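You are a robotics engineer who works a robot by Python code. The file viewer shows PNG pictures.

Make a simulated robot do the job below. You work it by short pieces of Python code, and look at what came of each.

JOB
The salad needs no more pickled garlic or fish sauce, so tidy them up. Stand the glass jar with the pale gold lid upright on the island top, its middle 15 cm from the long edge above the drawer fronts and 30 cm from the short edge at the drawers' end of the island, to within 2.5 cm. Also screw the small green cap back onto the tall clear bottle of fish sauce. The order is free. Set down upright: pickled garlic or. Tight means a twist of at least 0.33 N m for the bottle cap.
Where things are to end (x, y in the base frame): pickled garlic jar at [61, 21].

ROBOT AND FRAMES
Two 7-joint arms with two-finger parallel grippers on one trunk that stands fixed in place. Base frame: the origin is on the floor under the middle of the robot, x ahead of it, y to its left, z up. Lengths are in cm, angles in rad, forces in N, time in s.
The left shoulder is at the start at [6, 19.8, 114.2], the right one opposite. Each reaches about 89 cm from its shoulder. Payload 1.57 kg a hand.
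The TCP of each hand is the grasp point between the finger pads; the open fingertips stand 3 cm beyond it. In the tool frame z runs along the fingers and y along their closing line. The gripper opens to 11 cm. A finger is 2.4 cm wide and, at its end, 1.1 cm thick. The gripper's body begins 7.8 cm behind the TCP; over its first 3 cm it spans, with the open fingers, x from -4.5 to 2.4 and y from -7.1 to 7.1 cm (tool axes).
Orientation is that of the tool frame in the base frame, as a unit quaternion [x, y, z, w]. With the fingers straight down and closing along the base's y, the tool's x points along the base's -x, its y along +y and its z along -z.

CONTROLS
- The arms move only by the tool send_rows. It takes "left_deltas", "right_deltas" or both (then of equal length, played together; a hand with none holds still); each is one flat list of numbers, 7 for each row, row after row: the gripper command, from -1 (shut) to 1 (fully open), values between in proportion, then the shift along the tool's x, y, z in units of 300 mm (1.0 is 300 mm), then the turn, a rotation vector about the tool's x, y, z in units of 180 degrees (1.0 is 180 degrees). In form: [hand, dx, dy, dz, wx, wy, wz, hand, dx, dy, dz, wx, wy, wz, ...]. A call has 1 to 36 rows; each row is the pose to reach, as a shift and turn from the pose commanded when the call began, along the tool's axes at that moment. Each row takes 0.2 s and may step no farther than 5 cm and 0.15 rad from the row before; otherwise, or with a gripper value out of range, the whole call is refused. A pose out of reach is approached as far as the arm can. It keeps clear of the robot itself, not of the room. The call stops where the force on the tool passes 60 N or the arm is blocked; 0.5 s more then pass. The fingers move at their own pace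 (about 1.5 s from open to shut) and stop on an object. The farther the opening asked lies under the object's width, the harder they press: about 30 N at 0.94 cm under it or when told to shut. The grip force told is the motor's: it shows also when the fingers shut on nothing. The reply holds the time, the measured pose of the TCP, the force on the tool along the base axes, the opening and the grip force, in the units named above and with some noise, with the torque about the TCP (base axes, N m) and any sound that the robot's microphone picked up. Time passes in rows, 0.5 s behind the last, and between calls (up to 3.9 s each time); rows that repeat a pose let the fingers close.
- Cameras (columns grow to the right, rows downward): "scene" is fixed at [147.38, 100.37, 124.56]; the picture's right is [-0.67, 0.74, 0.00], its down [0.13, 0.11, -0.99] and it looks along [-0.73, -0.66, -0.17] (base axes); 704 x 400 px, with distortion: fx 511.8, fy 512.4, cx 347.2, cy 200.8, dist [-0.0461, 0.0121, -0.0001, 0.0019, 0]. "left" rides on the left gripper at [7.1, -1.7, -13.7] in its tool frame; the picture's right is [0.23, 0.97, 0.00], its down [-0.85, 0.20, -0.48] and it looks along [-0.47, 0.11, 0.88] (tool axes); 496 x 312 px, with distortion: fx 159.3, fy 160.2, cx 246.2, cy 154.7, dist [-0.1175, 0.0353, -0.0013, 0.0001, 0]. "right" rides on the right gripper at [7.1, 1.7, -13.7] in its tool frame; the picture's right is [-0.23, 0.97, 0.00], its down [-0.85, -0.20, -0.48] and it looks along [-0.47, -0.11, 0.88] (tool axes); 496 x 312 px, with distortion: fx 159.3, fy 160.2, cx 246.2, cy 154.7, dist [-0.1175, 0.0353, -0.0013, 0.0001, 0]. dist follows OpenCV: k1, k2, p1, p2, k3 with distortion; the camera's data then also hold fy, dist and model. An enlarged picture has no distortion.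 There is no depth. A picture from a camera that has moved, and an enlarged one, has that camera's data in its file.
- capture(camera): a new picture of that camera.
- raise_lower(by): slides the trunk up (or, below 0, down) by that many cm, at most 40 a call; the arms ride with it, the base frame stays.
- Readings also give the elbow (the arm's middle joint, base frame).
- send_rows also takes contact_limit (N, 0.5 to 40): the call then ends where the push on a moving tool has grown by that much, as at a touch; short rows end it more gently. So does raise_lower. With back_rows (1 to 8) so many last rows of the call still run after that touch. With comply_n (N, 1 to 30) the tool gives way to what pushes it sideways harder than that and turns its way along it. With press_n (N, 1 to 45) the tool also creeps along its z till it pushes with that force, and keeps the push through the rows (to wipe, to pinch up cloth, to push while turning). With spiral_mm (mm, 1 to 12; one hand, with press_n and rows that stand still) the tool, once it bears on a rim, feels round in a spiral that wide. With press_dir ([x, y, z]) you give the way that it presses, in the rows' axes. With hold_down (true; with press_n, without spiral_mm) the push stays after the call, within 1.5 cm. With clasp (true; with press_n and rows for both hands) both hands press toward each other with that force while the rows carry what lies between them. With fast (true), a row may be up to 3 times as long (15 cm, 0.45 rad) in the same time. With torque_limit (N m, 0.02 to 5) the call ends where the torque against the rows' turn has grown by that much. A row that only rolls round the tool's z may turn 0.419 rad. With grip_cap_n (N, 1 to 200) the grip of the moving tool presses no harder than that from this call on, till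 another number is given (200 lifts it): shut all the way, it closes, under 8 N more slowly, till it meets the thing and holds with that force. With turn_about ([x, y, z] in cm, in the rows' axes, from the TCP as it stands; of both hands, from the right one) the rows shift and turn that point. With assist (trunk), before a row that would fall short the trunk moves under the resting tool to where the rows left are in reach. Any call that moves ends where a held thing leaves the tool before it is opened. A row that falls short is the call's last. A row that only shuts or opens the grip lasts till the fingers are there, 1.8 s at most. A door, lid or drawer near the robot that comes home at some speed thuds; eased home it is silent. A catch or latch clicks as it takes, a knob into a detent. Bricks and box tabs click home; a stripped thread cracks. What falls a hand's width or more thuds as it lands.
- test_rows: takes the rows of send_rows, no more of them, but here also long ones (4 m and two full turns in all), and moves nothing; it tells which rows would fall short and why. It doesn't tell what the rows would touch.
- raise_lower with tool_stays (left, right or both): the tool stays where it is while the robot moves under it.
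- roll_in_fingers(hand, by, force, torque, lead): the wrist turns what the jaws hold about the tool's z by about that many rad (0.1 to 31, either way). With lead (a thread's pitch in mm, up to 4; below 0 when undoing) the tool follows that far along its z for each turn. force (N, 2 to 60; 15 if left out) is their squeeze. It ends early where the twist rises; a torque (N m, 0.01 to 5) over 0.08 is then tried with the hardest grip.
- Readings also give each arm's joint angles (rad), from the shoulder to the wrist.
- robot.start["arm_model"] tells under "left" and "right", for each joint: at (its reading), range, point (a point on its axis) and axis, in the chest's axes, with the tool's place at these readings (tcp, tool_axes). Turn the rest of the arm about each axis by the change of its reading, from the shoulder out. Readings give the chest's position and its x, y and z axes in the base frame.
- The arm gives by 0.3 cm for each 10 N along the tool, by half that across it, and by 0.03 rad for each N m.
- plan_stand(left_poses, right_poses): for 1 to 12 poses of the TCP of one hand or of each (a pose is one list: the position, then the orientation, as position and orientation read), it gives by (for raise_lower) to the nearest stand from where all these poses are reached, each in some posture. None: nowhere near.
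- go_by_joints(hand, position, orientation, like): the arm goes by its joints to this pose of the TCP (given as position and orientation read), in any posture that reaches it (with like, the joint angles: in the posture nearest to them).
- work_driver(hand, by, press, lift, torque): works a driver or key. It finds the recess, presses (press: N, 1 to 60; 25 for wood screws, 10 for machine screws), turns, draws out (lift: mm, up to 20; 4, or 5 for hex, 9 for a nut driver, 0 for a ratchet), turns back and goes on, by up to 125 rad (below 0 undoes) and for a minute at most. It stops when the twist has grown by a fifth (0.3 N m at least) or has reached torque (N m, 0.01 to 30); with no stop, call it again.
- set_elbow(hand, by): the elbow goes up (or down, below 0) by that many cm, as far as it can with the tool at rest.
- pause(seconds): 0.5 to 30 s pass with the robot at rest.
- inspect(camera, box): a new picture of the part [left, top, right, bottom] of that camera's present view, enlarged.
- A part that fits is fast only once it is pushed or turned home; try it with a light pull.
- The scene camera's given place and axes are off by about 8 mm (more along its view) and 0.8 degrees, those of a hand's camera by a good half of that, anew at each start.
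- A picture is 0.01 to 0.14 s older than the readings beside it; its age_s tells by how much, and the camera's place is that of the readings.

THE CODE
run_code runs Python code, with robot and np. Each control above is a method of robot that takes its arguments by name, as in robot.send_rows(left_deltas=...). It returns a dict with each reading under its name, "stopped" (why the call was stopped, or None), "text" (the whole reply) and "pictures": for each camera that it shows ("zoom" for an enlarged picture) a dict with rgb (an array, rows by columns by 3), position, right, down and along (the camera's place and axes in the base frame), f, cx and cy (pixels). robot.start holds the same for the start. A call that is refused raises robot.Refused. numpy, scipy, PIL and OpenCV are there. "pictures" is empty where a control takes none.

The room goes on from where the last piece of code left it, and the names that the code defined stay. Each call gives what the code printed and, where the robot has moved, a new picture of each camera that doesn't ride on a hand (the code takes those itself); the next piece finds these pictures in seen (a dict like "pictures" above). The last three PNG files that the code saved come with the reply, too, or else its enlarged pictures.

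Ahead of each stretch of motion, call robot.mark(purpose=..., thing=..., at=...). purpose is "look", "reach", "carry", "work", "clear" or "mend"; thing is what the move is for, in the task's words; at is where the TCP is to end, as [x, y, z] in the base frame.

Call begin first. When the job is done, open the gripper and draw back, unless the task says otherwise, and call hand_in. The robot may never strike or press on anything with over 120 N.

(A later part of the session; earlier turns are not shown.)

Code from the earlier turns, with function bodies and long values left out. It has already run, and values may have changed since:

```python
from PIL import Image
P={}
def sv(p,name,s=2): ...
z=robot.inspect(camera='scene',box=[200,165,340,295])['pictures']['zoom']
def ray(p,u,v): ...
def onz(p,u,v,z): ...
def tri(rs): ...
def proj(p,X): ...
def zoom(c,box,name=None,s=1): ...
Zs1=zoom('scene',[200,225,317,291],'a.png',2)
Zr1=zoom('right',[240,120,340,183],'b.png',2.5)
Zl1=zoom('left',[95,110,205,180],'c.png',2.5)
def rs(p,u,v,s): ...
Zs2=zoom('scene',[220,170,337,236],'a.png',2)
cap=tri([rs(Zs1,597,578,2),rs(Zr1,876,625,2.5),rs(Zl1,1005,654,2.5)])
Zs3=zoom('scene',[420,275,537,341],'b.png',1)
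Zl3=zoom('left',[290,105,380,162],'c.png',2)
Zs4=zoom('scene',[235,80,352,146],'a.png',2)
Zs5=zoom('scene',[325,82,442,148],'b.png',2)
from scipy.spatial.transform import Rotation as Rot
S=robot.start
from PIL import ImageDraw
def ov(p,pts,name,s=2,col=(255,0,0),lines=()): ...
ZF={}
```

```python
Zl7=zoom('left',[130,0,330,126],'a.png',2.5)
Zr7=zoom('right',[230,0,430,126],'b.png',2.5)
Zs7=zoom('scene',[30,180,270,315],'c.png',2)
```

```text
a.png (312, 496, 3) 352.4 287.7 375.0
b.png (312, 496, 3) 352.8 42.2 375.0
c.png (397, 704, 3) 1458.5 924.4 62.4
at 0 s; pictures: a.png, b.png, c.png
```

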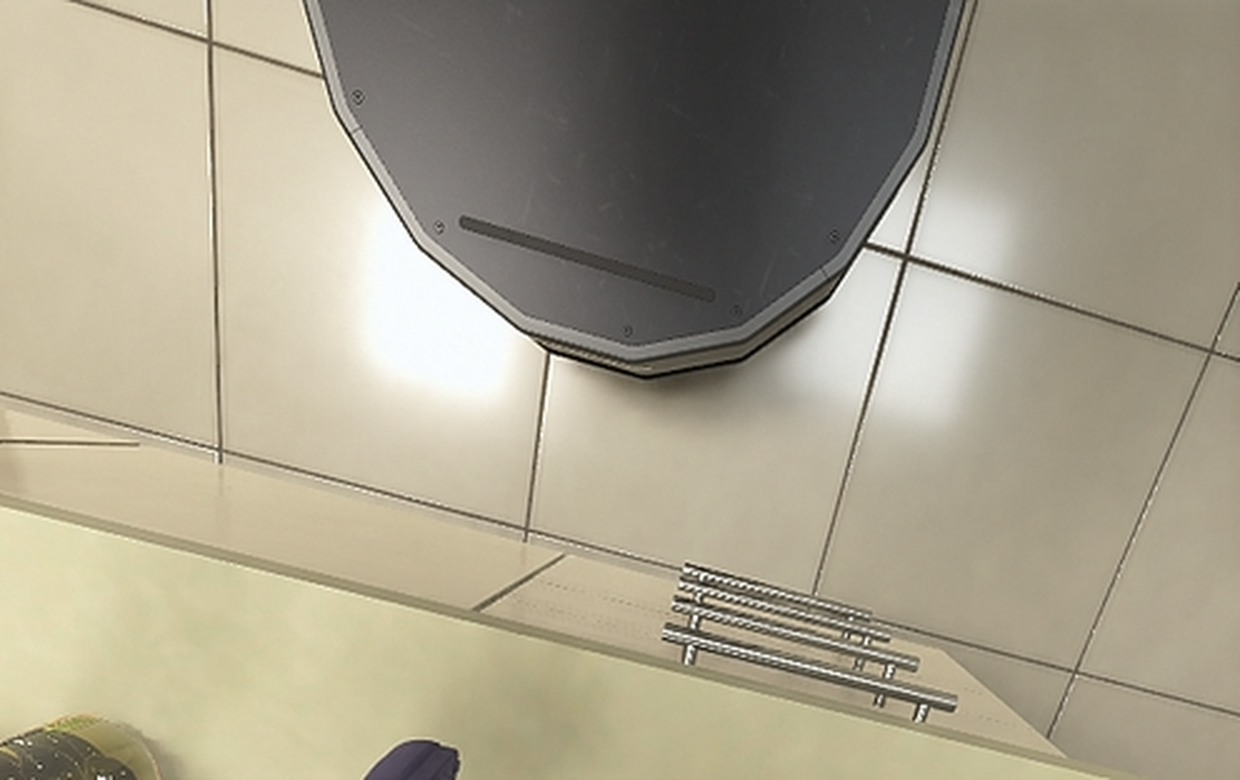

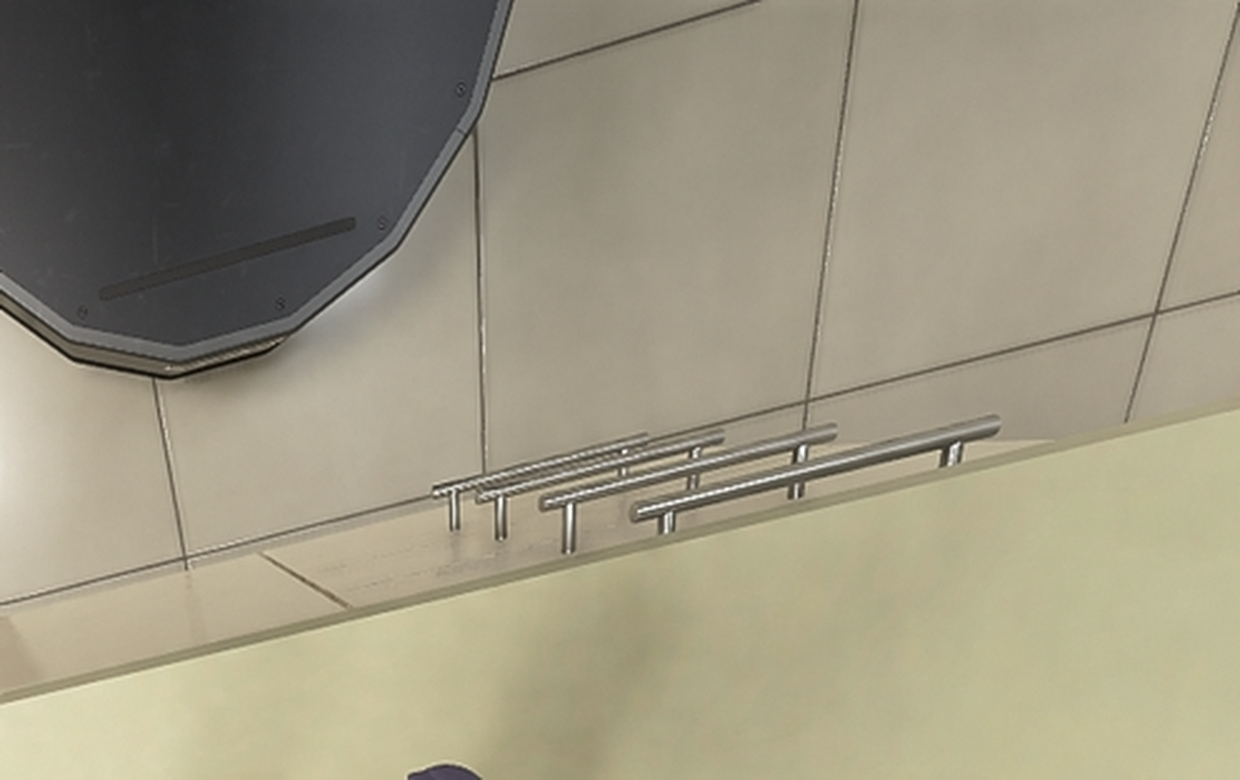

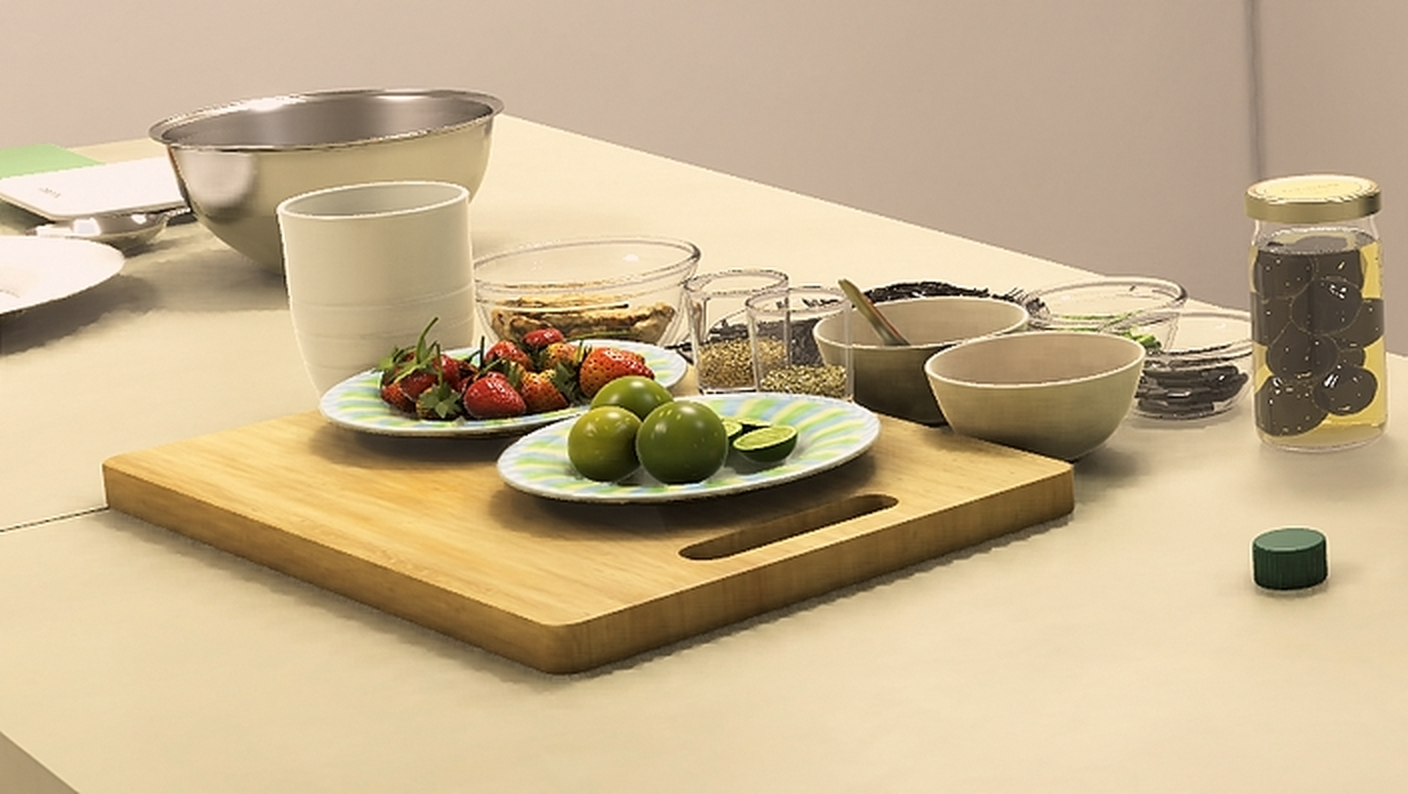

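```python
from scipy.optimize import least_squares
def corr(p,c):
    q=dict(p);M=np.array([p['right'],p['down'],p['along']]).T
    M2=M@Rot.from_rotvec(c[:3]).as_matrix()
    q['right'],q['down'],q['along']=M2.T;q['position']=np.array(p['position'])+M@c[3:]
    return q
def pose(r,h): return np.array(r[h+'_position'],float),Rot.from_quat(r[h+'_orientation']).as_matrix()
pL0,RL0=pose(S,'left');pR0,RR0=pose(S,'right')
V0=dict(zt=82.5,ex=45.8,ey=50.8,yaw=0.,capx=72.5,capy=1.,caph=1.8,jx=58.8,jy=-14.3,jz=95.5,fi=5.6,fw=1.18,fz=3.0,tx=50.,ty=0.,ts=40.,hx=44,hy1=17,hy2=35,hz=70)
OBS=[]
def ob(cam,p,u,v,s,fn,sig=1.): OBS.append((cam,p,np.array([(u+.5)/s-.5,(v+.5)/s-.5]),fn,sig,'pt'))
def fin(p,R,sx,sy,out=0): return lambda V:p+R@np.array([sx*V['fw'],sy*(V['fi']+out),V['fz']])
for a in [(476,679,-1,-1,0),(547,675,1,-1,0),(773,696,-1,1,0),(870,692,1,1,.95)]: ob('scene',Zs4,a[0],a[1],2,fin(pR0,RR0,*a[2:]),3)
for a in [(446,714,-1,-1,0),(515,709,1,-1,0),(856,738,-1,1,0),(962,734,1,1,.95)]: ob('scene',Zs5,a[0],a[1],2,fin(pL0,RL0,*a[2:]),3)
ob('left',ZF['left',-1],455,154,1.5,fin(pL0,RL0,1,-1),4);ob('left',ZF['left',-1],440,322,1.5,fin(pL0,RL0,-1,-1),5)
ob('left',ZF['left',1],1017-744,168,1.5,fin(pL0,RL0,1,1),4);ob('left',ZF['left',1],954-744,314,1.5,fin(pL0,RL0,-1,1),4)
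ob('right',ZF['right',-1],414,138,1.5,fin(pR0,RR0,1,-1),4);ob('right',ZF['right',-1],475,288,1.5,fin(pR0,RR0,-1,-1),4)
ob('right',ZF['right',1],1000-744,149,1.5,fin(pR0,RR0,1,1),4);ob('right',ZF['right',1],1010-744,315,1.5,fin(pR0,RR0,-1,1),4)
capf=lambda V:np.array([V['capx'],V['capy'],V['zt']+V['caph']])
ob('scene',Zs1,597,578,2,capf);ob('right',Zr1,876,625,2.5,capf);ob('left',Zl1,1005,654,2.5,capf)
ob('scene',Zs1,601,661,2,lambda V:np.array([V['capx'],V['capy'],V['zt']]))
jf=lambda V:np.array([V['jx'],V['jy'],V['jz']])
ob('scene',Zs2,404,502,2,jf);ob('right',Zr1,336,539,2.5,jf);ob('left',Zl1,239,337,2.5,jf)
def Rz(a): return Rot.from_rotvec([0,0,a]).as_matrix()
cf=lambda V:np.array([V['ex'],V['ey'],V['zt']])
ob('scene',Zs3,405,151,1,cf);ob('left',Zl3,501,311,2,cf)
def tile(i,j): return lambda V:np.array([V['tx'],V['ty'],0])+Rz(V['yaw'])@np.array([i*V['ts'],j*V['ts'],0])
for u,v,i,j in [(527,530,0,0),(220,451,0,-1),(211,40,-1,-1),(906,257,-1,1),(1212,352,-1,2),(1076,672,0,2)]: ob('left',Zl7,u,v,2.5,tile(i,j),.6)
for u,v,i,j in [(200,62,0,2),(637,175,0,3),(409,572,1,3)]: ob('left',Zl3,u,v,2,tile(i,j),1.2)
for u,v,i,j in [(185,558,0,0),(807,401,0,2),(1156,315,0,3)]: ob('right',Zr7,u,v,2.5,tile(i,j),.6)
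LIN=[('scene',Zs7,520,118,2,0),('scene',Zs7,1080,267,2,0),('scene',Zs3,0,42,1,0),('scene',Zs3,2,394,1,1),('scene',Zs1,1406,349,2,0),('left',Zl3,0,187,2,0),('left',Zl3,333,618,2,1),('right',Zr7,0,702,2.5,0),('right',Zr7,1239,409,2.5,0),('left',Zl7,0,503,2.5,0)]
CAMS=['scene','left','right']
PRI={'fi':(5.58,.06),'fw':(1.18,.04),'fz':(3.0,.1)}
def solve(verbose=True):
    global CC,V
    keys=list(V0)
    def un(x): return {c:x[6*i:6*i+6] for i,c in enumerate(CAMS)},dict(zip(keys,x[18:]))
    def res(x):
        C,V=un(x);r=[]
        for cam,p,uv,fn,sig,_ in OBS: r+=list((proj(corr(p,C[cam]),fn(V))-uv)/sig)
        for cam,p,u,v,s,ax in LIN:
            X=onz(corr(p,C[cam]),(u+.5)/s-.5,(v+.5)/s-.5,V['zt'])
            r.append((Rz(-V['yaw'])@(X-cf(V)))[ax]/.2)
        for c,(a,t) in zip(CAMS,[(.012,.8),(.007,.45),(.007,.45)]): r+=list(C[c][:3]/a)+list(C[c][3:]/t)
        for k,(m,s) in PRI.items(): r.append((V[k]-m)/s)
        return np.array(r)
    o=least_squares(res,np.r_[np.zeros(18),[V0[k] for k in keys]],x_scale='jac')
    CC,V=un(o.x);sd=np.sqrt(np.diag(np.linalg.pinv(o.jac.T@o.jac)))
    if verbose:
        print(CC);print({k:(round(float(V[k]),3),round(float(s),3)) for k,s in zip(keys,sd[18:])});print(o.fun.round(1))
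for k in ['hx','hy1','hy2','hz']: V0.pop(k)
solve()
```

```text
{'scene': array([-0.017,  0.001,  0.002,  0.106, -0.274,  0.829]), 'left': array([-0.   ,  0.003, -0.008, -0.114, -0.017,  0.06 ]), 'right': array([ 0.001,  0.001, -0.001, -0.337, -0.614,  0.432])}
{'zt': (81.999, 0.138), 'ex': (45.94, 0.144), 'ey': (51.4, 0.128), 'yaw': (-0.0, 0.002), 'capx': (72.9, 0.123), 'capy': (1.111, 0.114), 'caph': (1.782, 0.057), 'jx': (58.962, 0.089), 'jy': (-14.521, 0.081), 'jz': (94.955, 0.127), 'fi': (5.6, 0.032), 'fw': (1.181, 0.024), 'fz': (2.962, 0.095), 'tx': (49.682, 0.302), 'ty': (-7.149, 0.212), 'ts': (40.309, 0.054)}
[-0.3 -0.1 -0.5 -0.2 -0.   0.1 -0.   0.2 -0.1 -0.3 -0.1 -0.4  0.4  0.
  0.1 -0.   0.1 -0.  -0.1 -0.1 -0.3 -0.2 -0.3 -0.3  0.2  0.   0.4 -0.1
 -0.2 -0.2  0.2 -0.1  0.2  0.1 -0.   0.1  0.1  0.2 -0.2 -0.4  0.4  0.1
 -0.5 -0.1  0.   0.7 -0.1  0.   0.5 -0.3  0.1 -0.5  0.3 -1.  -0.6  0.8
  0.6 -0.   0.3 -0.3  0.1 -0.  -0.4 -0.1 -0.1  0.3 -0.6  0.6  0.1 -0.
  0.2  0.5 -0.1 -0.5  0.6 -1.4  0.1  0.  -0.1  0.1  0.5 -0.4  0.2 -0.4
 -1.4  0.1  0.1  0.1 -0.3  1.  -0.   0.5 -1.2 -0.3 -0.   0.1  0.1  0.2
 -0.2 -0.7 -1.4  1.   0.3  0.  -0.4]
at 0 s; pictures: none, as the robot has not moved
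```

```python
def C_(p,c): return corr(p,CC[c])
def circ(c,r,z,n=48): return [np.array([c[0]+r*np.cos(a),c[1]+r*np.sin(a),z]) for a in np.linspace(0,2*np.pi,n+1)]
s1=C_(Zs1,'scene');s2=C_(Zs2,'scene');l1=C_(Zl1,'left');r1=C_(Zr1,'right')
# silhouettes: rays tangent to the vertical cylinder
sil=[rs(s1,930,440,2),rs(s1,1247,430,2),rs(s1,917,80,2),rs(s1,1243,70,2),rs(l1,1128,468,2.5),rs(l1,1160,420,2.5),rs(r1,1050,178,2.5)]
def dist2(c,o,d):
    n=np.array([-d[1],d[0]]);n/=np.linalg.norm(n);return (np.array(c[:2])-o[:2])@n
o=least_squares(lambda x:[abs(dist2(x,*r))-x[2] for r in sil],[59.5,2,3.4]);print(o.x,o.fun)
B=o.x[:2].copy();Br=o.x[2]
def at_axis(c,o,d):
    t=(np.array(c[:2])-o[:2])@d[:2]/(d[:2]@d[:2]);return round(float(dist2(c,o,d)),2),round(float((o+t*d)[2]),2)
for n,(u1,u2,v) in dict(top=(765,882,61),ring=(750,902,148),under=(765,889,170),sh=(700,960,270),bulge=(668,995,410),waist=(694,972,590),rib=(686,988,650),label=(673,1003,725)).items():
    print(n,at_axis(B,*rs(s2,u1,v,2)),at_axis(B,*rs(s2,u2,v,2)))
CAP=np.array([V['capx'],V['capy']]);J=np.array([V['jx'],V['jy']])
print('cap',at_axis(CAP,*rs(s1,520,600,2)),at_axis(CAP,*rs(s1,677,600,2)))
print('jar',at_axis(J,*rs(s1,520,200,2)),at_axis(J,*rs(s1,799,200,2)),'lid',at_axis(J,*rs(s2,261,545,2)),at_axis(J,*rs(s2,550,540,2)),at_axis(J,*rs(s2,550,630,2)))
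L=[circ(B,Br,84.5),circ(B,Br,92.3),circ(B,Br-.3,82.),circ(CAP,1.55,83.78),circ(J,3.2,82.3),circ(J,3.3,94.8)]
ov(s1,[],'a.png',2,lines=L);ov(l1,[],'b.png',2.5,lines=L);ov(r1,[],'c.png',2.5,lines=L)
```

```text
[60.576  2.518  3.496] [-0.031 -0.028  0.031  0.026 -0.025  0.025  0.001]
top (-1.25, 107.19) (1.22, 107.14)
ring (-1.62, 105.33) (1.6, 105.27)
under (-1.31, 104.85) (1.31, 104.8)
sh (-2.74, 102.73) (2.78, 102.61)
bulge (-3.5, 99.71) (3.48, 99.55)
waist (-3.05, 95.75) (2.91, 95.59)
rib (-3.26, 94.44) (3.23, 94.25)
label (-3.58, 92.79) (3.53, 92.57)
cap (-1.59, 83.43) (1.6, 83.21)
jar (-3.29, 86.41) (3.28, 86.07) lid (-3.37, 94.09) (3.35, 93.93) (3.28, 91.74)
at 0 s; pictures: a.png, b.png, c.png
```

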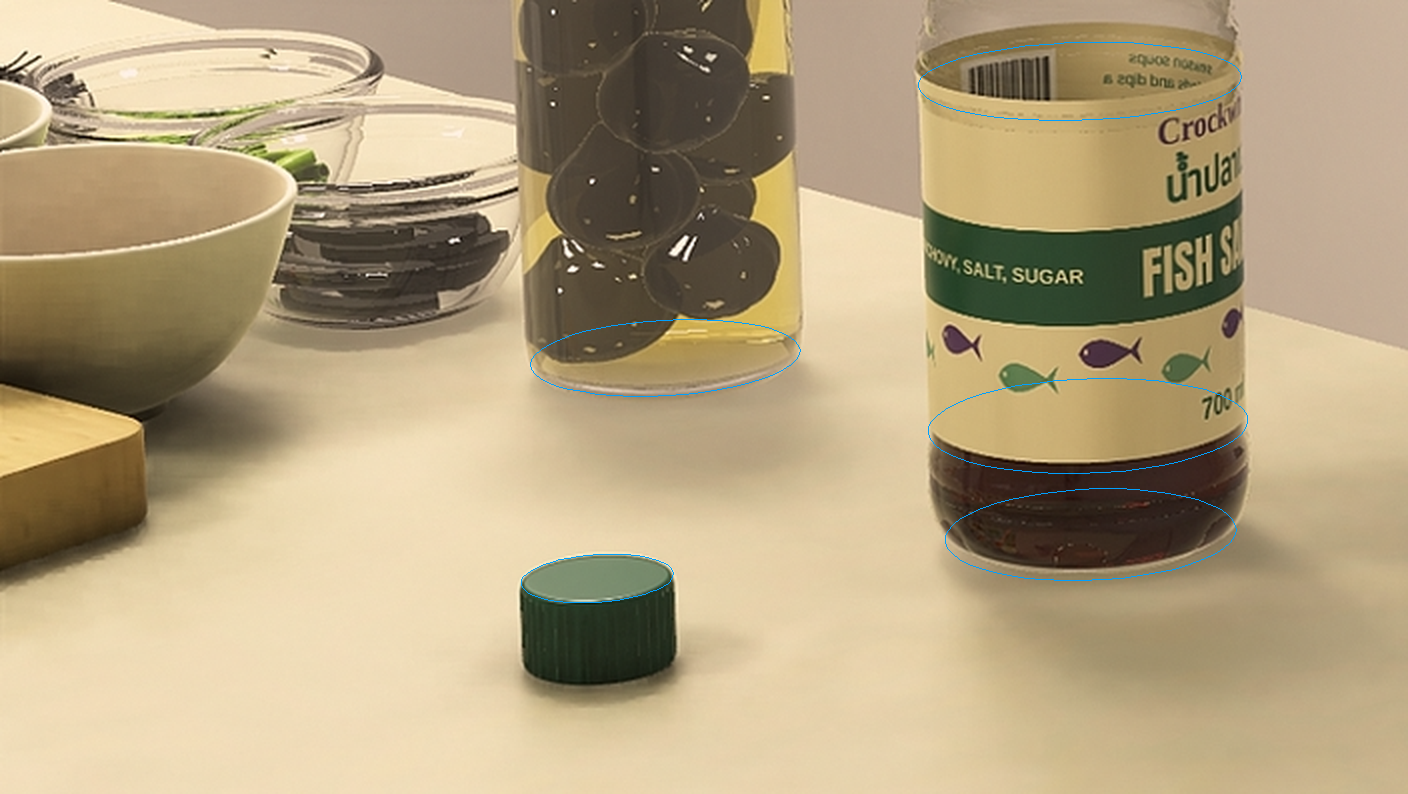

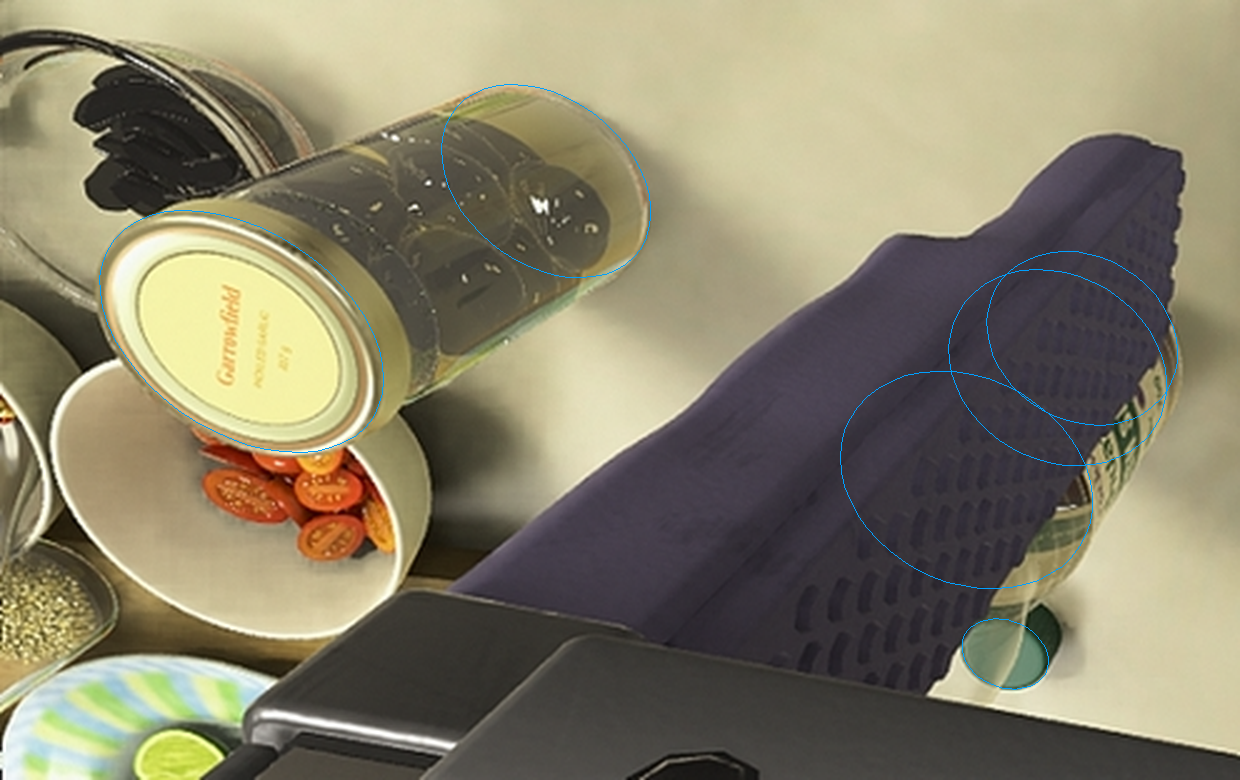

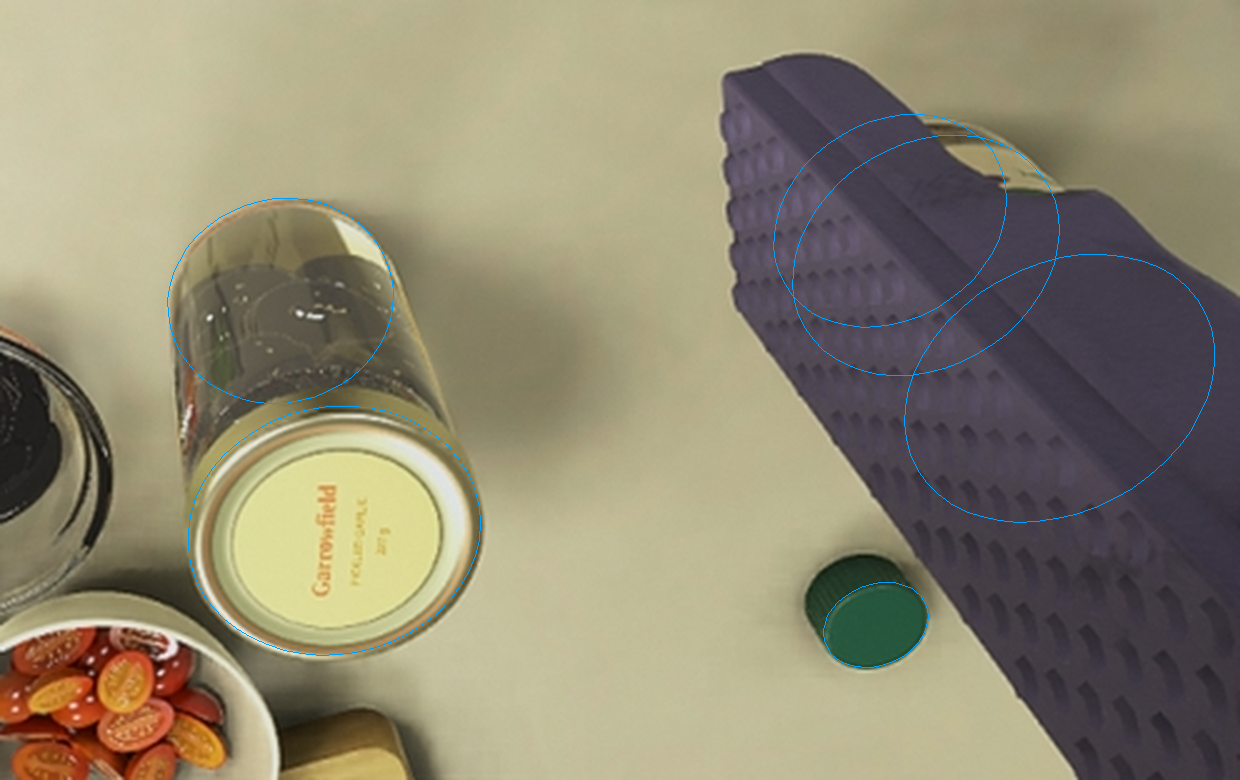

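```python
AM=S['arm_model'];CH=np.array([0.,0,114.18])
def rodr(a,t):
    K=np.array([[0,-a[2],a[1]],[a[2],0,-a[0]],[-a[1],a[0],0]]);return np.eye(3)+np.sin(t)*K+(1-np.cos(t))*K@K
CHP=np.array(S['chest position']);CHR=np.array(S['chest axes']).T
def fk(h,q,dz=0):
    m=AM[h];R=np.eye(3);t=np.zeros(3);pts=[]
    for i in range(7):
        a=np.array(m['axis'][i]);a=a/np.linalg.norm(a);p=np.array(m['point'][i])
        pts.append(R@p+t)
        Ri=rodr(a,q[i]-m['at'][i]);t=t+R@(p-Ri@p);R=R@Ri
    w=lambda x:CHP+CHR@x+[0,0,dz]
    return w(R@np.array(m['tcp'])+t),CHR@R@np.array(m['tool_axes']).T,[w(p) for p in pts]
def ik(h,p,R,q0,dz=0,mg=0.02,w=0.02):
    rg=np.array(AM[h]['range']);lo=rg[:,0]+mg;hi=rg[:,1]-mg;q0=np.clip(q0,lo+1e-4,hi-1e-4)
    def f(q):
        a,b,_=fk(h,q,dz);return np.r_[a-p,30*Rot.from_matrix(b@R.T).as_rotvec(),w*(q-q0)]
    o=least_squares(f,q0,bounds=(lo,hi),max_nfev=60)
    return o.x,np.linalg.norm(o.fun[:3]),np.degrees(np.linalg.norm(o.fun[3:6])/30)
RD=np.diag([-1.,1,-1])
def Ry(a): return Rot.from_rotvec([0,a,0]).as_matrix()
def ori(yaw,tilt,roll=0): return Rz(np.radians(yaw))@Ry(-np.radians(tilt))@RD@Rz(np.radians(roll))
def Q(R): return Rot.from_matrix(R).as_quat().tolist()
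qL0=np.array(S['left_joint angles']);qR0=np.array(S['right_joint angles'])
print(fk('left',qL0)[0],fk('right',qR0)[0])
for h,q0 in(('left',qL0),('right',qR0)):
    for nm,p in (('cap',[*CAP,85.3]),('neck',[*B,109]),('neck+',[*B,111]),('neck++',[*B,113])):
        print(h,nm,ik(h,np.array(p),RD,q0,mg=0.005))
        print('   ',robot.plan_stand(**{h+'_poses':[list(map(float,p))+Q(RD)]})['text'])
```

```text
[ 42.297  17.977 118.319] [ 43.075 -16.641 118.367]
left cap (array([ 2.246, -1.461,  1.981,  1.223,  0.969,  0.955, -0.135]), np.float64(8.984902281909612), np.float64(11.832062278294593))
    by: None
left neck (array([ 2.246, -1.039,  2.087,  1.085,  0.507,  1.409,  0.053]), np.float64(0.7892725871917914), np.float64(1.9127476037342752))
    by: None
left neck+ (array([ 2.246, -0.982,  2.136,  1.086,  0.437,  1.409,  0.086]), np.float64(1.1252488968677752), np.float64(2.797852955038967))
    by: None
left neck++ (array([ 2.246, -0.929,  2.183,  1.087,  0.373,  1.409,  0.116]), np.float64(1.4959089360350888), np.float64(3.7975676975342085))
    by: None
right cap (array([-0.32 ,  1.636, -0.478,  0.224,  0.15 ,  1.304,  0.29 ]), np.float64(3.435877196448708), np.float64(5.24694159684822))
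    by: None
right neck (array([-0.654,  0.953, -0.4  ,  0.927,  0.   ,  1.409,  0.391]), np.float64(0.6705148587675761), np.float64(1.7565259624214564))
    by: None
right neck+ (array([-0.674,  0.915, -0.412,  0.947,  0.   ,  1.409,  0.391]), np.float64(1.1126798671566742), np.float64(2.9304286139495517))
    by: None
right neck++ (array([-0.695,  0.88 , -0.424,  0.965,  0.   ,  1.409,  0.391]), np.float64(1.572241672096082), np.float64(4.158218504920942))
    by: None
at 0 s; pictures: scene
```

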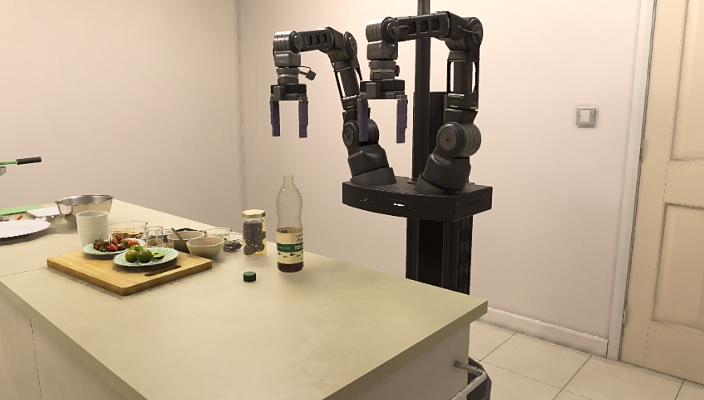

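```python
qm=np.array([0.654,0.953,0.4,0.927,0,1.40,-0.3])
for z_ in (108.8,109.5,111):
    for back in (0,1,2,3,4):
        p=np.array([*(B+back*np.array([-.954,.3])),z_]);q,e,a=ik('left',p,RD,qm,mg=0.0)
        print(z_,back,q,round(e,2),round(a,2),robot.plan_stand(left_poses=[list(map(float,p))+Q(RD)])['text'])
CMD={'left':[pL0.copy(),RL0.copy()],'right':[pR0.copy(),RR0.copy()]}
def rows(h,poses,base=None):
    p0,R0=base or CMD[h];out=[]
    for g,p,R in poses:
        out+=[float(g)]+list(map(float,R0.T@(np.array(p)-p0)/30))+list(map(float,Rot.from_matrix(R0.T@R).as_rotvec()/np.pi))
    return out
for p in ([*B,109],[B[0]-2,B[1]+.6,109],[B[0]-3.5,B[1]+1,109]):
    r=robot.test_rows(left_deltas=rows('left',[(1,p,RD)]));print(r['text'],r.keys())
```

```text
108.8 0 [-0.604  0.894 -0.432  0.985 -0.     1.414  0.304] 0.1 0.26 by: None
108.8 1 [-0.431  0.823 -0.07   1.046 -0.277  1.414  0.443] 0.0 0.0 by: 0.0
108.8 2 [-0.317  0.784  0.141  1.116 -0.422  1.414  0.526] 0.0 0.0 by: 0.0
108.8 3 [-0.233  0.756  0.281  1.182 -0.511  1.414  0.585] 0.0 0.0 by: 0.0
108.8 4 [-0.209  0.722  0.311  1.243 -0.524  1.398  0.606] 0.0 0.0 by: 0.0
109.5 0 [-0.612  0.881 -0.438  0.993  0.     1.414  0.304] 0.25 0.68 by: None
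109.5 1 [-0.618  0.856 -0.432  1.029 -0.011  1.414  0.31 ] 0.0 0.01 by: 0.0
109.5 2 [-0.399  0.778  0.001  1.1   -0.326  1.414  0.476] 0.0 0.0 by: 0.0
109.5 3 [-0.298  0.743  0.176  1.166 -0.44   1.414  0.546] 0.0 0.0 by: 0.0
109.5 4 [-0.219  0.717  0.303  1.228 -0.516  1.414  0.599] 0.0 0.0 by: 0.0
111 0 [-0.629  0.853 -0.449  1.008  0.     1.414  0.304] 0.6 1.6 by: None
111 1 [-0.644  0.831 -0.459  1.043  0.     1.414  0.304] 0.36 0.96 by: None
111 2 [-0.659  0.809 -0.469  1.079 -0.     1.414  0.304] 0.12 0.33 by: None
111 3 [-0.51   0.74  -0.175  1.129 -0.21   1.414  0.419] 0.0 0.0 by: 0.0
111 4 [-0.382  0.695  0.049  1.193 -0.354  1.414  0.507] 0.0 0.0 by: 0.0
left hand would fall short: row 1 (row 1: joint 1, 6 at its end (1 is at the shoulder); short by 2.2 cm and 0.017 rad; no clear posture reaches the last pose from here; it does with the tool turned by [-0.262, 0.0, 0.0] rad about the base axes; with assist the robot looks for a place from which the rows are in reach) dict_keys(['stopped', 'text', 'left hand would fall short', 'pictures'])
every row is in reach dict_keys(['stopped', 'text', 'every row is in reach', 'pictures'])
every row is in reach dict_keys(['stopped', 'text', 'every row is in reach', 'pictures'])
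at 0 s; pictures: scene
```

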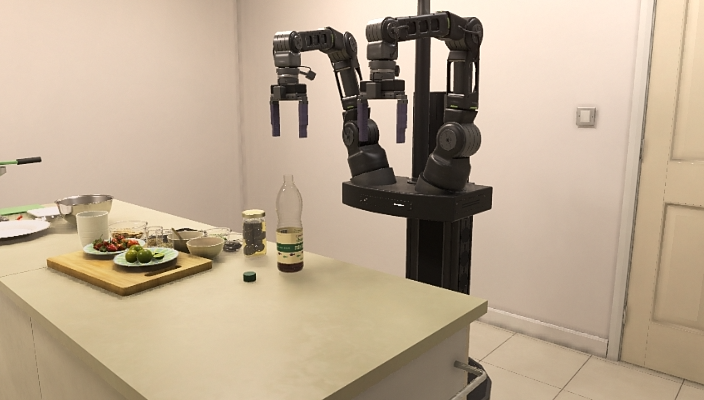

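```python
Zr8=zoom('right',[200,128,310,197]);r8=C_(Zr8,'right');s7=C_(Zs7,'scene')
gb=tri([rs(C_(P['right'],'right'),587,398,2.5),rs(s1,395,146,2)]);print('glass bowl rim',gb)
wb=tri([rs(C_(P['right'],'right'),620,454,2.5),rs(s7,1035,357,2)]);print('white bowl rim',wb)
print(at_axis(gb[0],*rs(s1,192,146,2)),at_axis(wb[0],*rs(s7,924,365,2)))
L=[circ(gb[0],4.9,gb[0][2]),circ(wb[0],5.2,wb[0][2])]
ov(r8,[],'a.png',2.5,lines=L);ov(s1,[],'b.png',2,lines=L)
print('board',onz(s7,1073/2,512/2,82),onz(s7,565/2,678/2,82))
```

```text
None (312, 496, 3) 701.3 207.1 120.2
glass bowl rim (array([ 59.839, -24.497,  86.15 ]), [0.35, 0.35])
white bowl rim (array([ 69.793, -22.645,  86.885]), [0.29, 0.29])
(-4.59, 86.31) (-5.45, 87.1)
board [ 73.987 -13.851  82.   ] [ 99.225 -10.906  82.   ]
at 0 s; pictures: a.png, b.png
```

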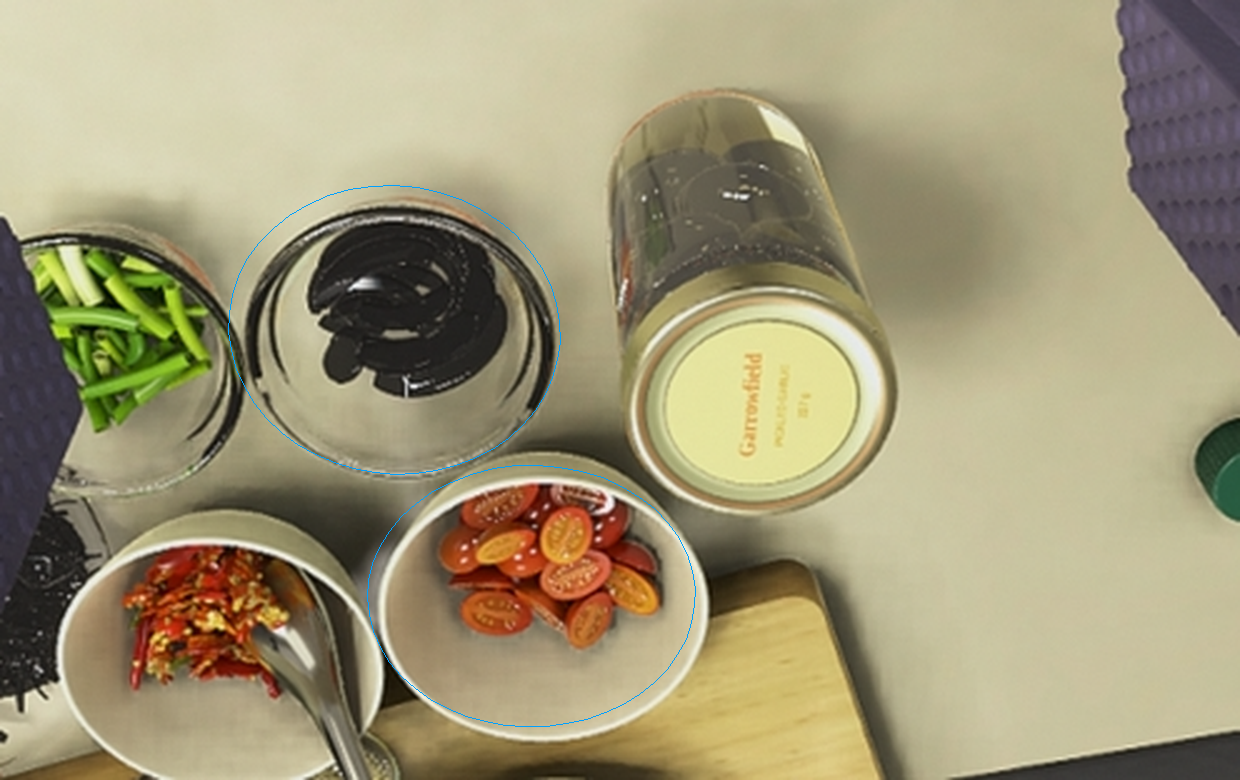

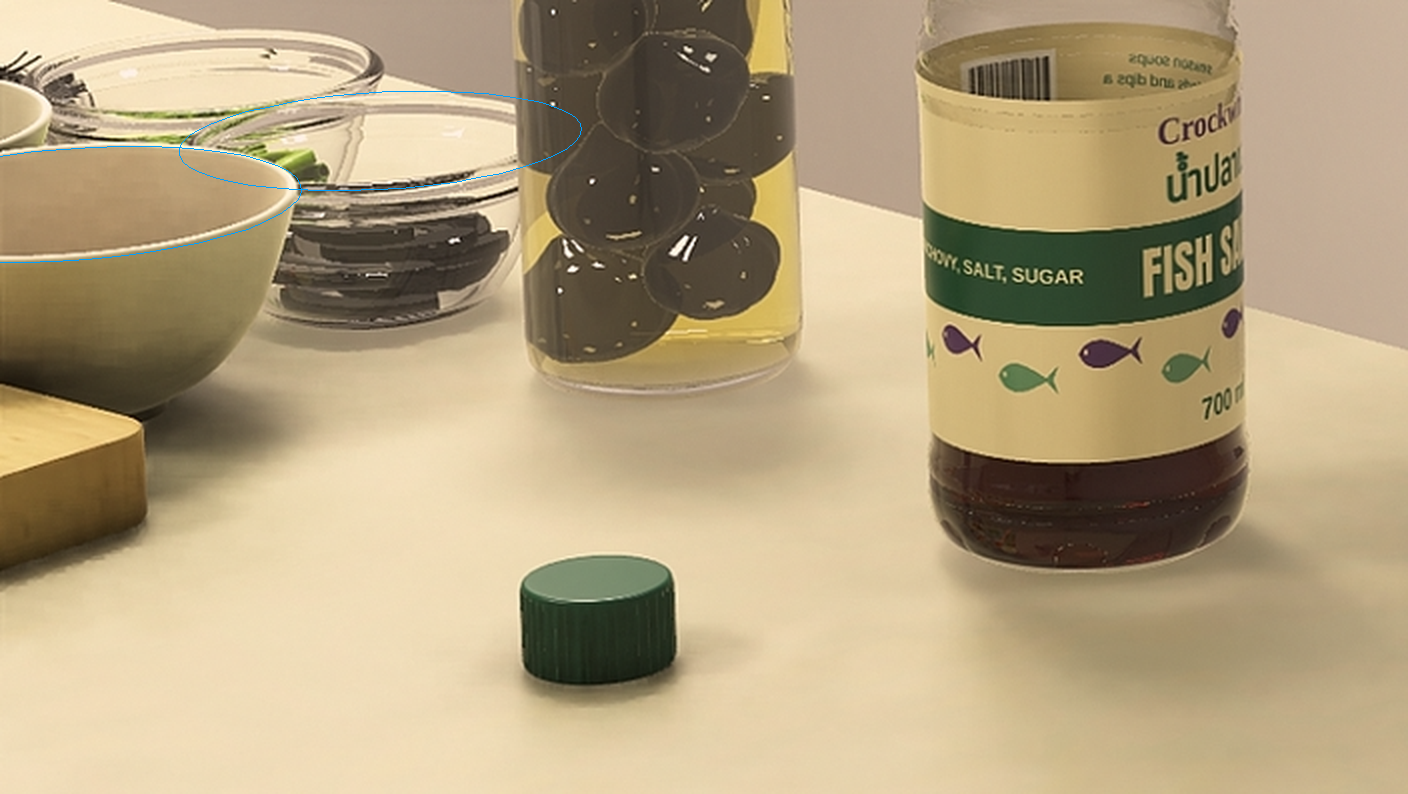

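```python
from scipy.interpolate import PchipInterpolator
def boxpts(x,y,z,st=.8):
    g=[np.linspace(a,b,max(2,int(np.ceil((b-a)/st))+1)) for a,b in (x,y,z)]
    G=np.stack(np.meshgrid(*g,indexing='ij'),-1);m=np.ones(G.shape[:3],bool);m[1:-1,1:-1,1:-1]=False
    return G[m]
BODY=np.vstack([boxpts((-2.4,2.4),(-5.8,5.8),(-13,-7.8)),boxpts((-4.5,-2.4),(-1.6,1.6),(-12.5,-8.2))])
def handpts(h,g):
    w=5.5*(g+1)/2;F=[]
    for s in(-1,1):
        F+=[boxpts((-1.2,1.2),(w,w+1.1),(-.7,3))*[1,s,1],boxpts((-1.25,1.25),(w,w+1.65),(-9,-.7))*[1,s,1]]
    F=np.vstack(F);s=-1 if h=='left' else 1
    return {'fing':(F,0),'body':(BODY,0),'cam':(np.array([[7.9,s*1.9,-14.9]]),2.3),'wr':(np.array([[0,0,-z] for z in (15,17,19,21)]),3.7),'wj':(np.array([[0,0,-24.3]]),5.)}
OB={'jar':[(J,3.37,82,95)],'bottle':[(B,3.55,82,102),(B,2.9,102,104),(B,1.7,104,107.4)],'gbowl':[((60.2,-24.5),4.9,82,86.3)],'wbowl':[((70.3,-22.3),5.4,82,87.1)],'bowl3':[((58,-34),5,82,86.8)]}
def sdf(X,cyls):
    out=[]
    for c,r,z0,z1 in cyls:
        a=np.hypot(X[:,0]-c[0],X[:,1]-c[1])-r;b=np.maximum(z0-X[:,2],X[:,2]-z1)
        out.append(np.hypot(np.maximum(a,0),np.maximum(b,0))+np.minimum(np.maximum(a,b),0))
    return np.min(out,0)
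def tab(X):
    a=45.9-X[:,0];b=X[:,2]-82;return np.hypot(np.maximum(a,0),np.maximum(b,0))+np.minimum(np.maximum(a,b),0)
def setob(n,c): OB[n]=[(np.array(c[:2]),)+tuple(o[1:]) for o in OB[n]]
def clear(h,poses,skip=(),thr=5):
    best={}
    for i,(g,p,R) in enumerate(poses):
        for part,(X,r) in handpts(h,g).items():
            W=X@R.T+p
            for n in list(OB)+['table']:
                if n in skip: continue
                d=float((tab(W) if n=='table' else sdf(W,OB[n])).min()-r)
                if d<best.get((n,part),(thr,))[0]: best[n,part]=(round(d,2),i)
    print(h,'clearances',best)
def path(keys):
    # keys: (row, g, x,y,z, yaw,tilt,roll); smooth, at rest at both ends
    K=np.array(keys,float);t=K[:,0]
    from scipy.interpolate import CubicHermiteSpline
    d=PchipInterpolator(t,K[:,1:]).derivative()(t);d[0]*=0.25;d[-1]*=0.15
    f=CubicHermiteSpline(t,K[:,1:],d)
    return [(float(np.clip(v[0],-1,1)),v[1:4],ori(*v[4:7])) for v in f(np.arange(1,int(t[-1])+1))]
def steps(poses,base):
    p0,R0=base;a=[];b=[]
    for g,p,R in poses: a.append(np.linalg.norm(p-p0));b.append(Rot.from_matrix(R0.T@R).magnitude());p0,R0=p,R
    print('rows',len(poses),'max step',round(max(a),2),round(max(b),3))
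def sim(h,poses,q,ev=3):
    for i,(g,p,R) in enumerate(poses):
        q,e,a=ik(h,p,R,q,mg=.03,w=.1)
        if i%ev==0 or i==len(poses)-1 or e>.1: print(i,q,round(e,2),'elbow',fk(h,q)[2][3].round(0))
    return q
def gw(w): return w/5.5-1
def tcp_for(c,z,yaw,tilt,back=.7): return np.array([c[0],c[1],z])-back*ori(yaw,tilt)[:,2]
YJ,TJ,ZJ=10,55,90.0
gJ=tcp_for(J,ZJ,YJ,TJ);dJ=Rz(np.radians(YJ))[:,0]
pA=path([(0,1,*pR0,0,0,0),(7,1,*(gJ-8.5*dJ+[0,0,12]),YJ*.8,TJ*.78,0),(11,gw(10),*(gJ-4*dJ+[0,0,3.5]),YJ,TJ,0),(15,gw(9),*gJ,YJ,TJ,0)])
steps(pA,CMD['right']);clear('right',pA);q=sim('right',pA,qR0)
T=np.array([60.97,21.2]);YT=32
gT=tcp_for(T,ZJ,YT,TJ)
def kk(n,g,c,z,yaw,tilt=TJ): return (n,g,*tcp_for(c,z,yaw,tilt),yaw,tilt,0)
pB=path([kk(0,-1,J,ZJ,YJ),kk(3,-1,J+[-1,.2],ZJ+2.5,YJ),kk(7,-1,(52.5,-8),ZJ+4,16),kk(10,-1,(50.3,2.5),ZJ+4,23),kk(13,-1,(53,13),ZJ+4,29),kk(17,-1,T+[-.8,-.5],ZJ+2.5,YT),kk(20,-1,T,ZJ+.6,YT)])
steps(pB,pA[-1][1:]);clear('right',[(gw(6.6),p,R) for g,p,R in pB],skip=('jar',));q=sim('right',pB,q)
print('jar-bottle',min(np.linalg.norm((p+.7*R[:,2])[:2]-B) for g,p,R in pB)-6.9)
print(robot.test_rows(right_deltas=rows('right',pA+pB))['text'])
```

```text
rows 15 max step 3.05 0.136
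right clearances {('jar', 'fing'): (1.13, 14), ('gbowl', 'fing'): (1.4, 14), ('jar', 'body'): (2.89, 14), ('wbowl', 'fing'): (3.81, 14)}
0 [-1.406  0.124 -1.142  1.81  -0.248  1.322  0.31 ] 0.0 elbow [ 10. -26. 144.]
3 [-1.396 -0.123 -1.057  2.188 -0.73   0.831  0.629] 0.0 elbow [  9. -33. 142.]
6 [-0.96   0.106 -0.848  2.461 -2.119  0.213  1.929] 0.0 elbow [ 11. -28. 144.]
9 [ 0.648  0.508  0.649  2.458 -2.832  0.71   2.242] 0.0 elbow [ 21. -37. 135.]
12 [ 0.849  0.861  0.826  2.314 -2.832  0.826  1.926] 0.0 elbow [ 24. -42. 125.]
14 [ 0.847  0.938  0.83   2.249 -2.832  0.827  1.87 ] 0.0 elbow [ 25. -42. 123.]
rows 20 max step 3.85 0.043
right clearances {('gbowl', 'fing'): (2.28, 0), ('wbowl', 'fing'): (4.79, 0), ('bottle', 'fing'): (2.15, 10)}
0 [ 0.848  0.917  0.842  2.26  -2.815  0.824  1.87 ] 0.0 elbow [ 25. -42. 124.]
3 [ 0.859  0.836  0.893  2.342 -2.758  0.835  1.883] 0.0 elbow [ 24. -42. 126.]
6 [ 0.787  0.842  0.925  2.466 -2.739  0.931  1.893] 0.0 elbow [ 25. -41. 127.]
9 [ 0.509  1.003  0.905  2.407 -2.663  1.068  1.855] 0.0 elbow [ 31. -35. 124.]
12 [ 0.248  1.165  0.883  2.126 -2.574  1.017  1.741] 0.0 elbow [ 35. -28. 122.]
15 [ 0.081  1.302  0.844  1.763 -2.5    0.859  1.592] 0.0 elbow [ 36. -22. 120.]
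18 [ 0.047  1.371  0.817  1.646 -2.517  0.81   1.569] 0.0 elbow [ 37. -20. 118.]
19 [ 0.046  1.382  0.813  1.636 -2.526  0.806  1.571] 0.0 elbow [ 37. -20. 118.]
jar-bottle 3.3757245006843117
every row is in reach
at 0 s; pictures: scene
```

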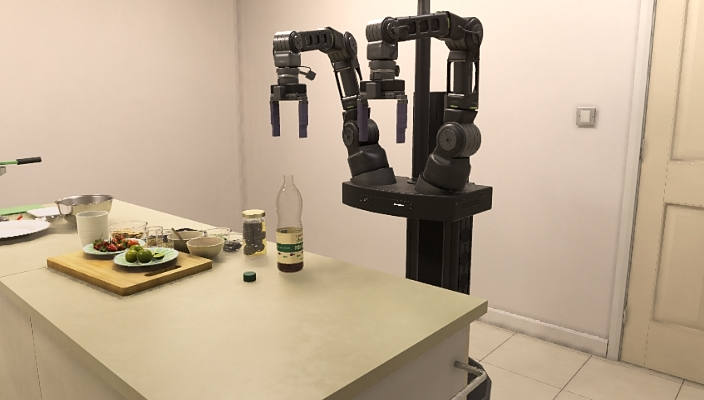

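```python
def jac(h,q):
    p,R,_=fk(h,q);Jm=np.zeros((6,7))
    for i in range(7):
        d=q.copy();d[i]+=1e-5;a,b,_=fk(h,d);Jm[:3,i]=(a-p)/1e-5;Jm[3:,i]=30*Rot.from_matrix(b@R.T).as_rotvec()/1e-5
    return p,R,Jm
def dls(h,poses,q):
    rg=np.array(AM[h]['range']);out=[]
    for g,pt,Rt in poses:
        for it in range(10):
            p,R,Jm=jac(h,q);e=np.r_[pt-p,30*Rot.from_matrix(Rt@R.T).as_rotvec()]*(.35 if it<6 else 1)
            dq=Jm.T@np.linalg.solve(Jm@Jm.T+1.*np.eye(6),e)
            bad=(q+dq<rg[:,0])|(q+dq>rg[:,1])
            if bad.any():
                Jm[:,bad]=0;dq=Jm.T@np.linalg.solve(Jm@Jm.T+1.*np.eye(6),e)
            q=np.clip(q+dq,rg[:,0],rg[:,1])
        out.append(q)
    return np.array(out)
def mkA(YJ,TJ):
    gJ=tcp_for(J,ZJ,YJ,TJ);dJ=Rz(np.radians(YJ))[:,0]
    return path([(0,1,*pR0,0,0,0),(7,1,*(gJ-8*dJ+[0,0,12]),YJ*.85,TJ*.76,0),(11,gw(10),*(gJ-4*dJ+[0,0,3.8]),YJ,TJ,0),(15,gw(9),*gJ,YJ,TJ,0)])
for y in (14,18,22,26,30):
    qq=dls('right',mkA(y,55),qR0);print(y,qq[-1],np.abs(np.diff(qq,axis=0)).sum().round(2))
B2=np.array([56.5,2.3]);setob('bottle',B2);setob('jar',T)
def cap_pose(c,zb,yaw,tilt,lift=.25):
    R=ori(yaw,tilt);t=np.radians(tilt)
    zt=zb+lift+3*np.cos(t)+1.2*np.sin(t)   # lowest fingertip corner 'lift' above the cap's bottom
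    s=(zt-(zb+1.15))/np.cos(t)
    return np.array([c[0],c[1],zb+1.15])-s*R[:,2]+.35*Rz(np.radians(yaw))[:,0],R
for yaw in(-25,-35,-45,-55):
    for tilt in(16,20,24):
        p,R=cap_pose(CAP,82,yaw,tilt);q,e,a=ik('left',p,R,np.array([-.4,1.3,-.3,.6,0,1.1,.3]))
        pts=fk('left',q)[2];fa=np.linspace(pts[4],pts[5],20)
        print(yaw,tilt,p,q,round(e,2),'forearm',round(sdf(fa,OB['bottle']).min()-4.2,1));clear('left',[(gw(5.5),p,R)])
setob('bottle',B);setob('jar',J)
p,R=cap_pose(CAP,82,-45,20)
print(robot.test_rows(left_deltas=rows('left',[(1,[60,17,108],ori(-30,20)),(0,p+[-1,2,8],R),(0,p,R)]))['text'])
```

```text
14 [-0.889  1.128 -1.029  2.241 -0.429 -0.914  0.712] 8.63
18 [-0.696  0.935 -0.867  2.227 -0.5   -0.862  0.47 ] 7.04
22 [-0.131  0.669 -0.304  2.207 -0.493 -0.665 -0.031] 8.49
26 [-2.    -1.099 -2.092  2.182 -2.677  0.511  1.275] 11.18
30 [-2.251 -0.817 -2.407  2.153 -0.085 -0.335 -1.101] 8.58
-25 16 [72.616  1.243 85.465] [-0.29   1.374 -0.224  0.713 -0.082  0.87  -0.167] 0.0 forearm 1.5
left clearances {('table', 'fing'): (0.25, 0), ('bottle', 'cam'): (-0.67, 0), ('bottle', 'wr'): (4.37, 0), ('bottle', 'wj'): (3.62, 0)}
-25 20 [72.449  1.321 85.48 ] [-0.29   1.286 -0.199  0.898 -0.111  0.704 -0.158] 0.0 forearm 1.1
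left clearances {('table', 'fing'): (0.25, 0), ('bottle', 'body'): (4.62, 0), ('bottle', 'cam'): (-1.25, 0), ('bottle', 'wr'): (3.1, 0), ('bottle', 'wj'): (2.15, 0)}
-25 24 [72.278  1.401 85.479] [-0.281  1.222 -0.175  1.039 -0.143  0.557 -0.146] 0.0 forearm 0.6
left clearances {('table', 'fing'): (0.25, 0), ('bottle', 'body'): (3.65, 0), ('bottle', 'cam'): (-1.66, 0), ('bottle', 'wr'): (1.9, 0), ('bottle', 'wj'): (0.87, 0)}
-35 16 [72.643  1.291 85.465] [-0.249  1.387 -0.17   0.668 -0.081  0.907 -0.374] 0.0 forearm 2.1
left clearances {('table', 'fing'): (0.25, 0), ('bottle', 'body'): (4.79, 0), ('bottle', 'cam'): (1.01, 0), ('bottle', 'wr'): (4.94, 0), ('bottle', 'wj'): (4.43, 0)}
-35 20 [72.492  1.396 85.48 ] [-0.23   1.294 -0.123  0.856 -0.114  0.746 -0.376] 0.0 forearm 2.2
left clearances {('table', 'fing'): (0.25, 0), ('bottle', 'body'): (3.85, 0), ('bottle', 'cam'): (0.77, 0), ('bottle', 'wr'): (3.9, 0), ('bottle', 'wj'): (3.28, 0)}
-35 24 [72.338  1.505 85.479] [-0.199  1.227 -0.075  0.996 -0.148  0.606 -0.377] 0.0 forearm 2.2
left clearances {('table', 'fing'): (0.25, 0), ('bottle', 'body'): (2.96, 0), ('bottle', 'cam'): (0.68, 0), ('bottle', 'wr'): (2.98, 0), ('bottle', 'wj'): (2.25, 0)}
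-45 16 [72.678  1.332 85.465] [-0.214  1.423 -0.131  0.582 -0.066  0.974 -0.582] 0.0 forearm 2.7
left clearances {('table', 'fing'): (0.25, 0), ('bottle', 'body'): (4.41, 0), ('bottle', 'cam'): (3.02, 0)}
-45 20 [72.548  1.463 85.48 ] [-0.182  1.322 -0.064  0.781 -0.101  0.816 -0.595] 0.0 forearm 3.4
left clearances {('table', 'fing'): (0.25, 0), ('bottle', 'body'): (3.66, 0), ('bottle', 'cam'): (3.02, 0), ('bottle', 'wr'): (4.91, 0), ('bottle', 'wj'): (4.49, 0)}
-45 24 [72.415  1.596 85.479] [-0.135  1.255  0.002  0.92  -0.132  0.687 -0.611] 0.0 forearm 3.8
left clearances {('table', 'fing'): (0.25, 0), ('bottle', 'body'): (2.99, 0), ('bottle', 'cam'): (3.14, 0), ('bottle', 'wr'): (4.28, 0), ('bottle', 'wj'): (3.82, 0)}
-55 16 [72.72   1.368 85.465] [-0.187  1.505 -0.124  0.412 -0.025  1.09  -0.791] 0.0 forearm 3.0
left clearances {('table', 'fing'): (0.25, 0), ('bottle', 'body'): (4.56, 0)}
-55 20 [72.615  1.518 85.48 ] [-0.149  1.377 -0.033  0.659 -0.069  0.919 -0.811] 0.0 forearm 4.3
left clearances {('table', 'fing'): (0.25, 0), ('bottle', 'body'): (4.1, 0)}
-55 24 [72.506  1.673 85.479] [-0.096  1.306  0.046  0.804 -0.096  0.799 -0.84 ] 0.0 forearm 5.1
left clearances {('table', 'fing'): (0.25, 0), ('bottle', 'body'): (3.75, 0), ('jar', 'cam'): (4.41, 0)}
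left hand would fall short: row 2, 3 (row 2: joint 1, 2 at its end (1 is at the shoulder); short by 11.7 cm and 0.14 rad; another posture of the arm reaches the last pose; with assist the robot looks for a place from which the rows are in reach)
at 0 s; pictures: scene
```

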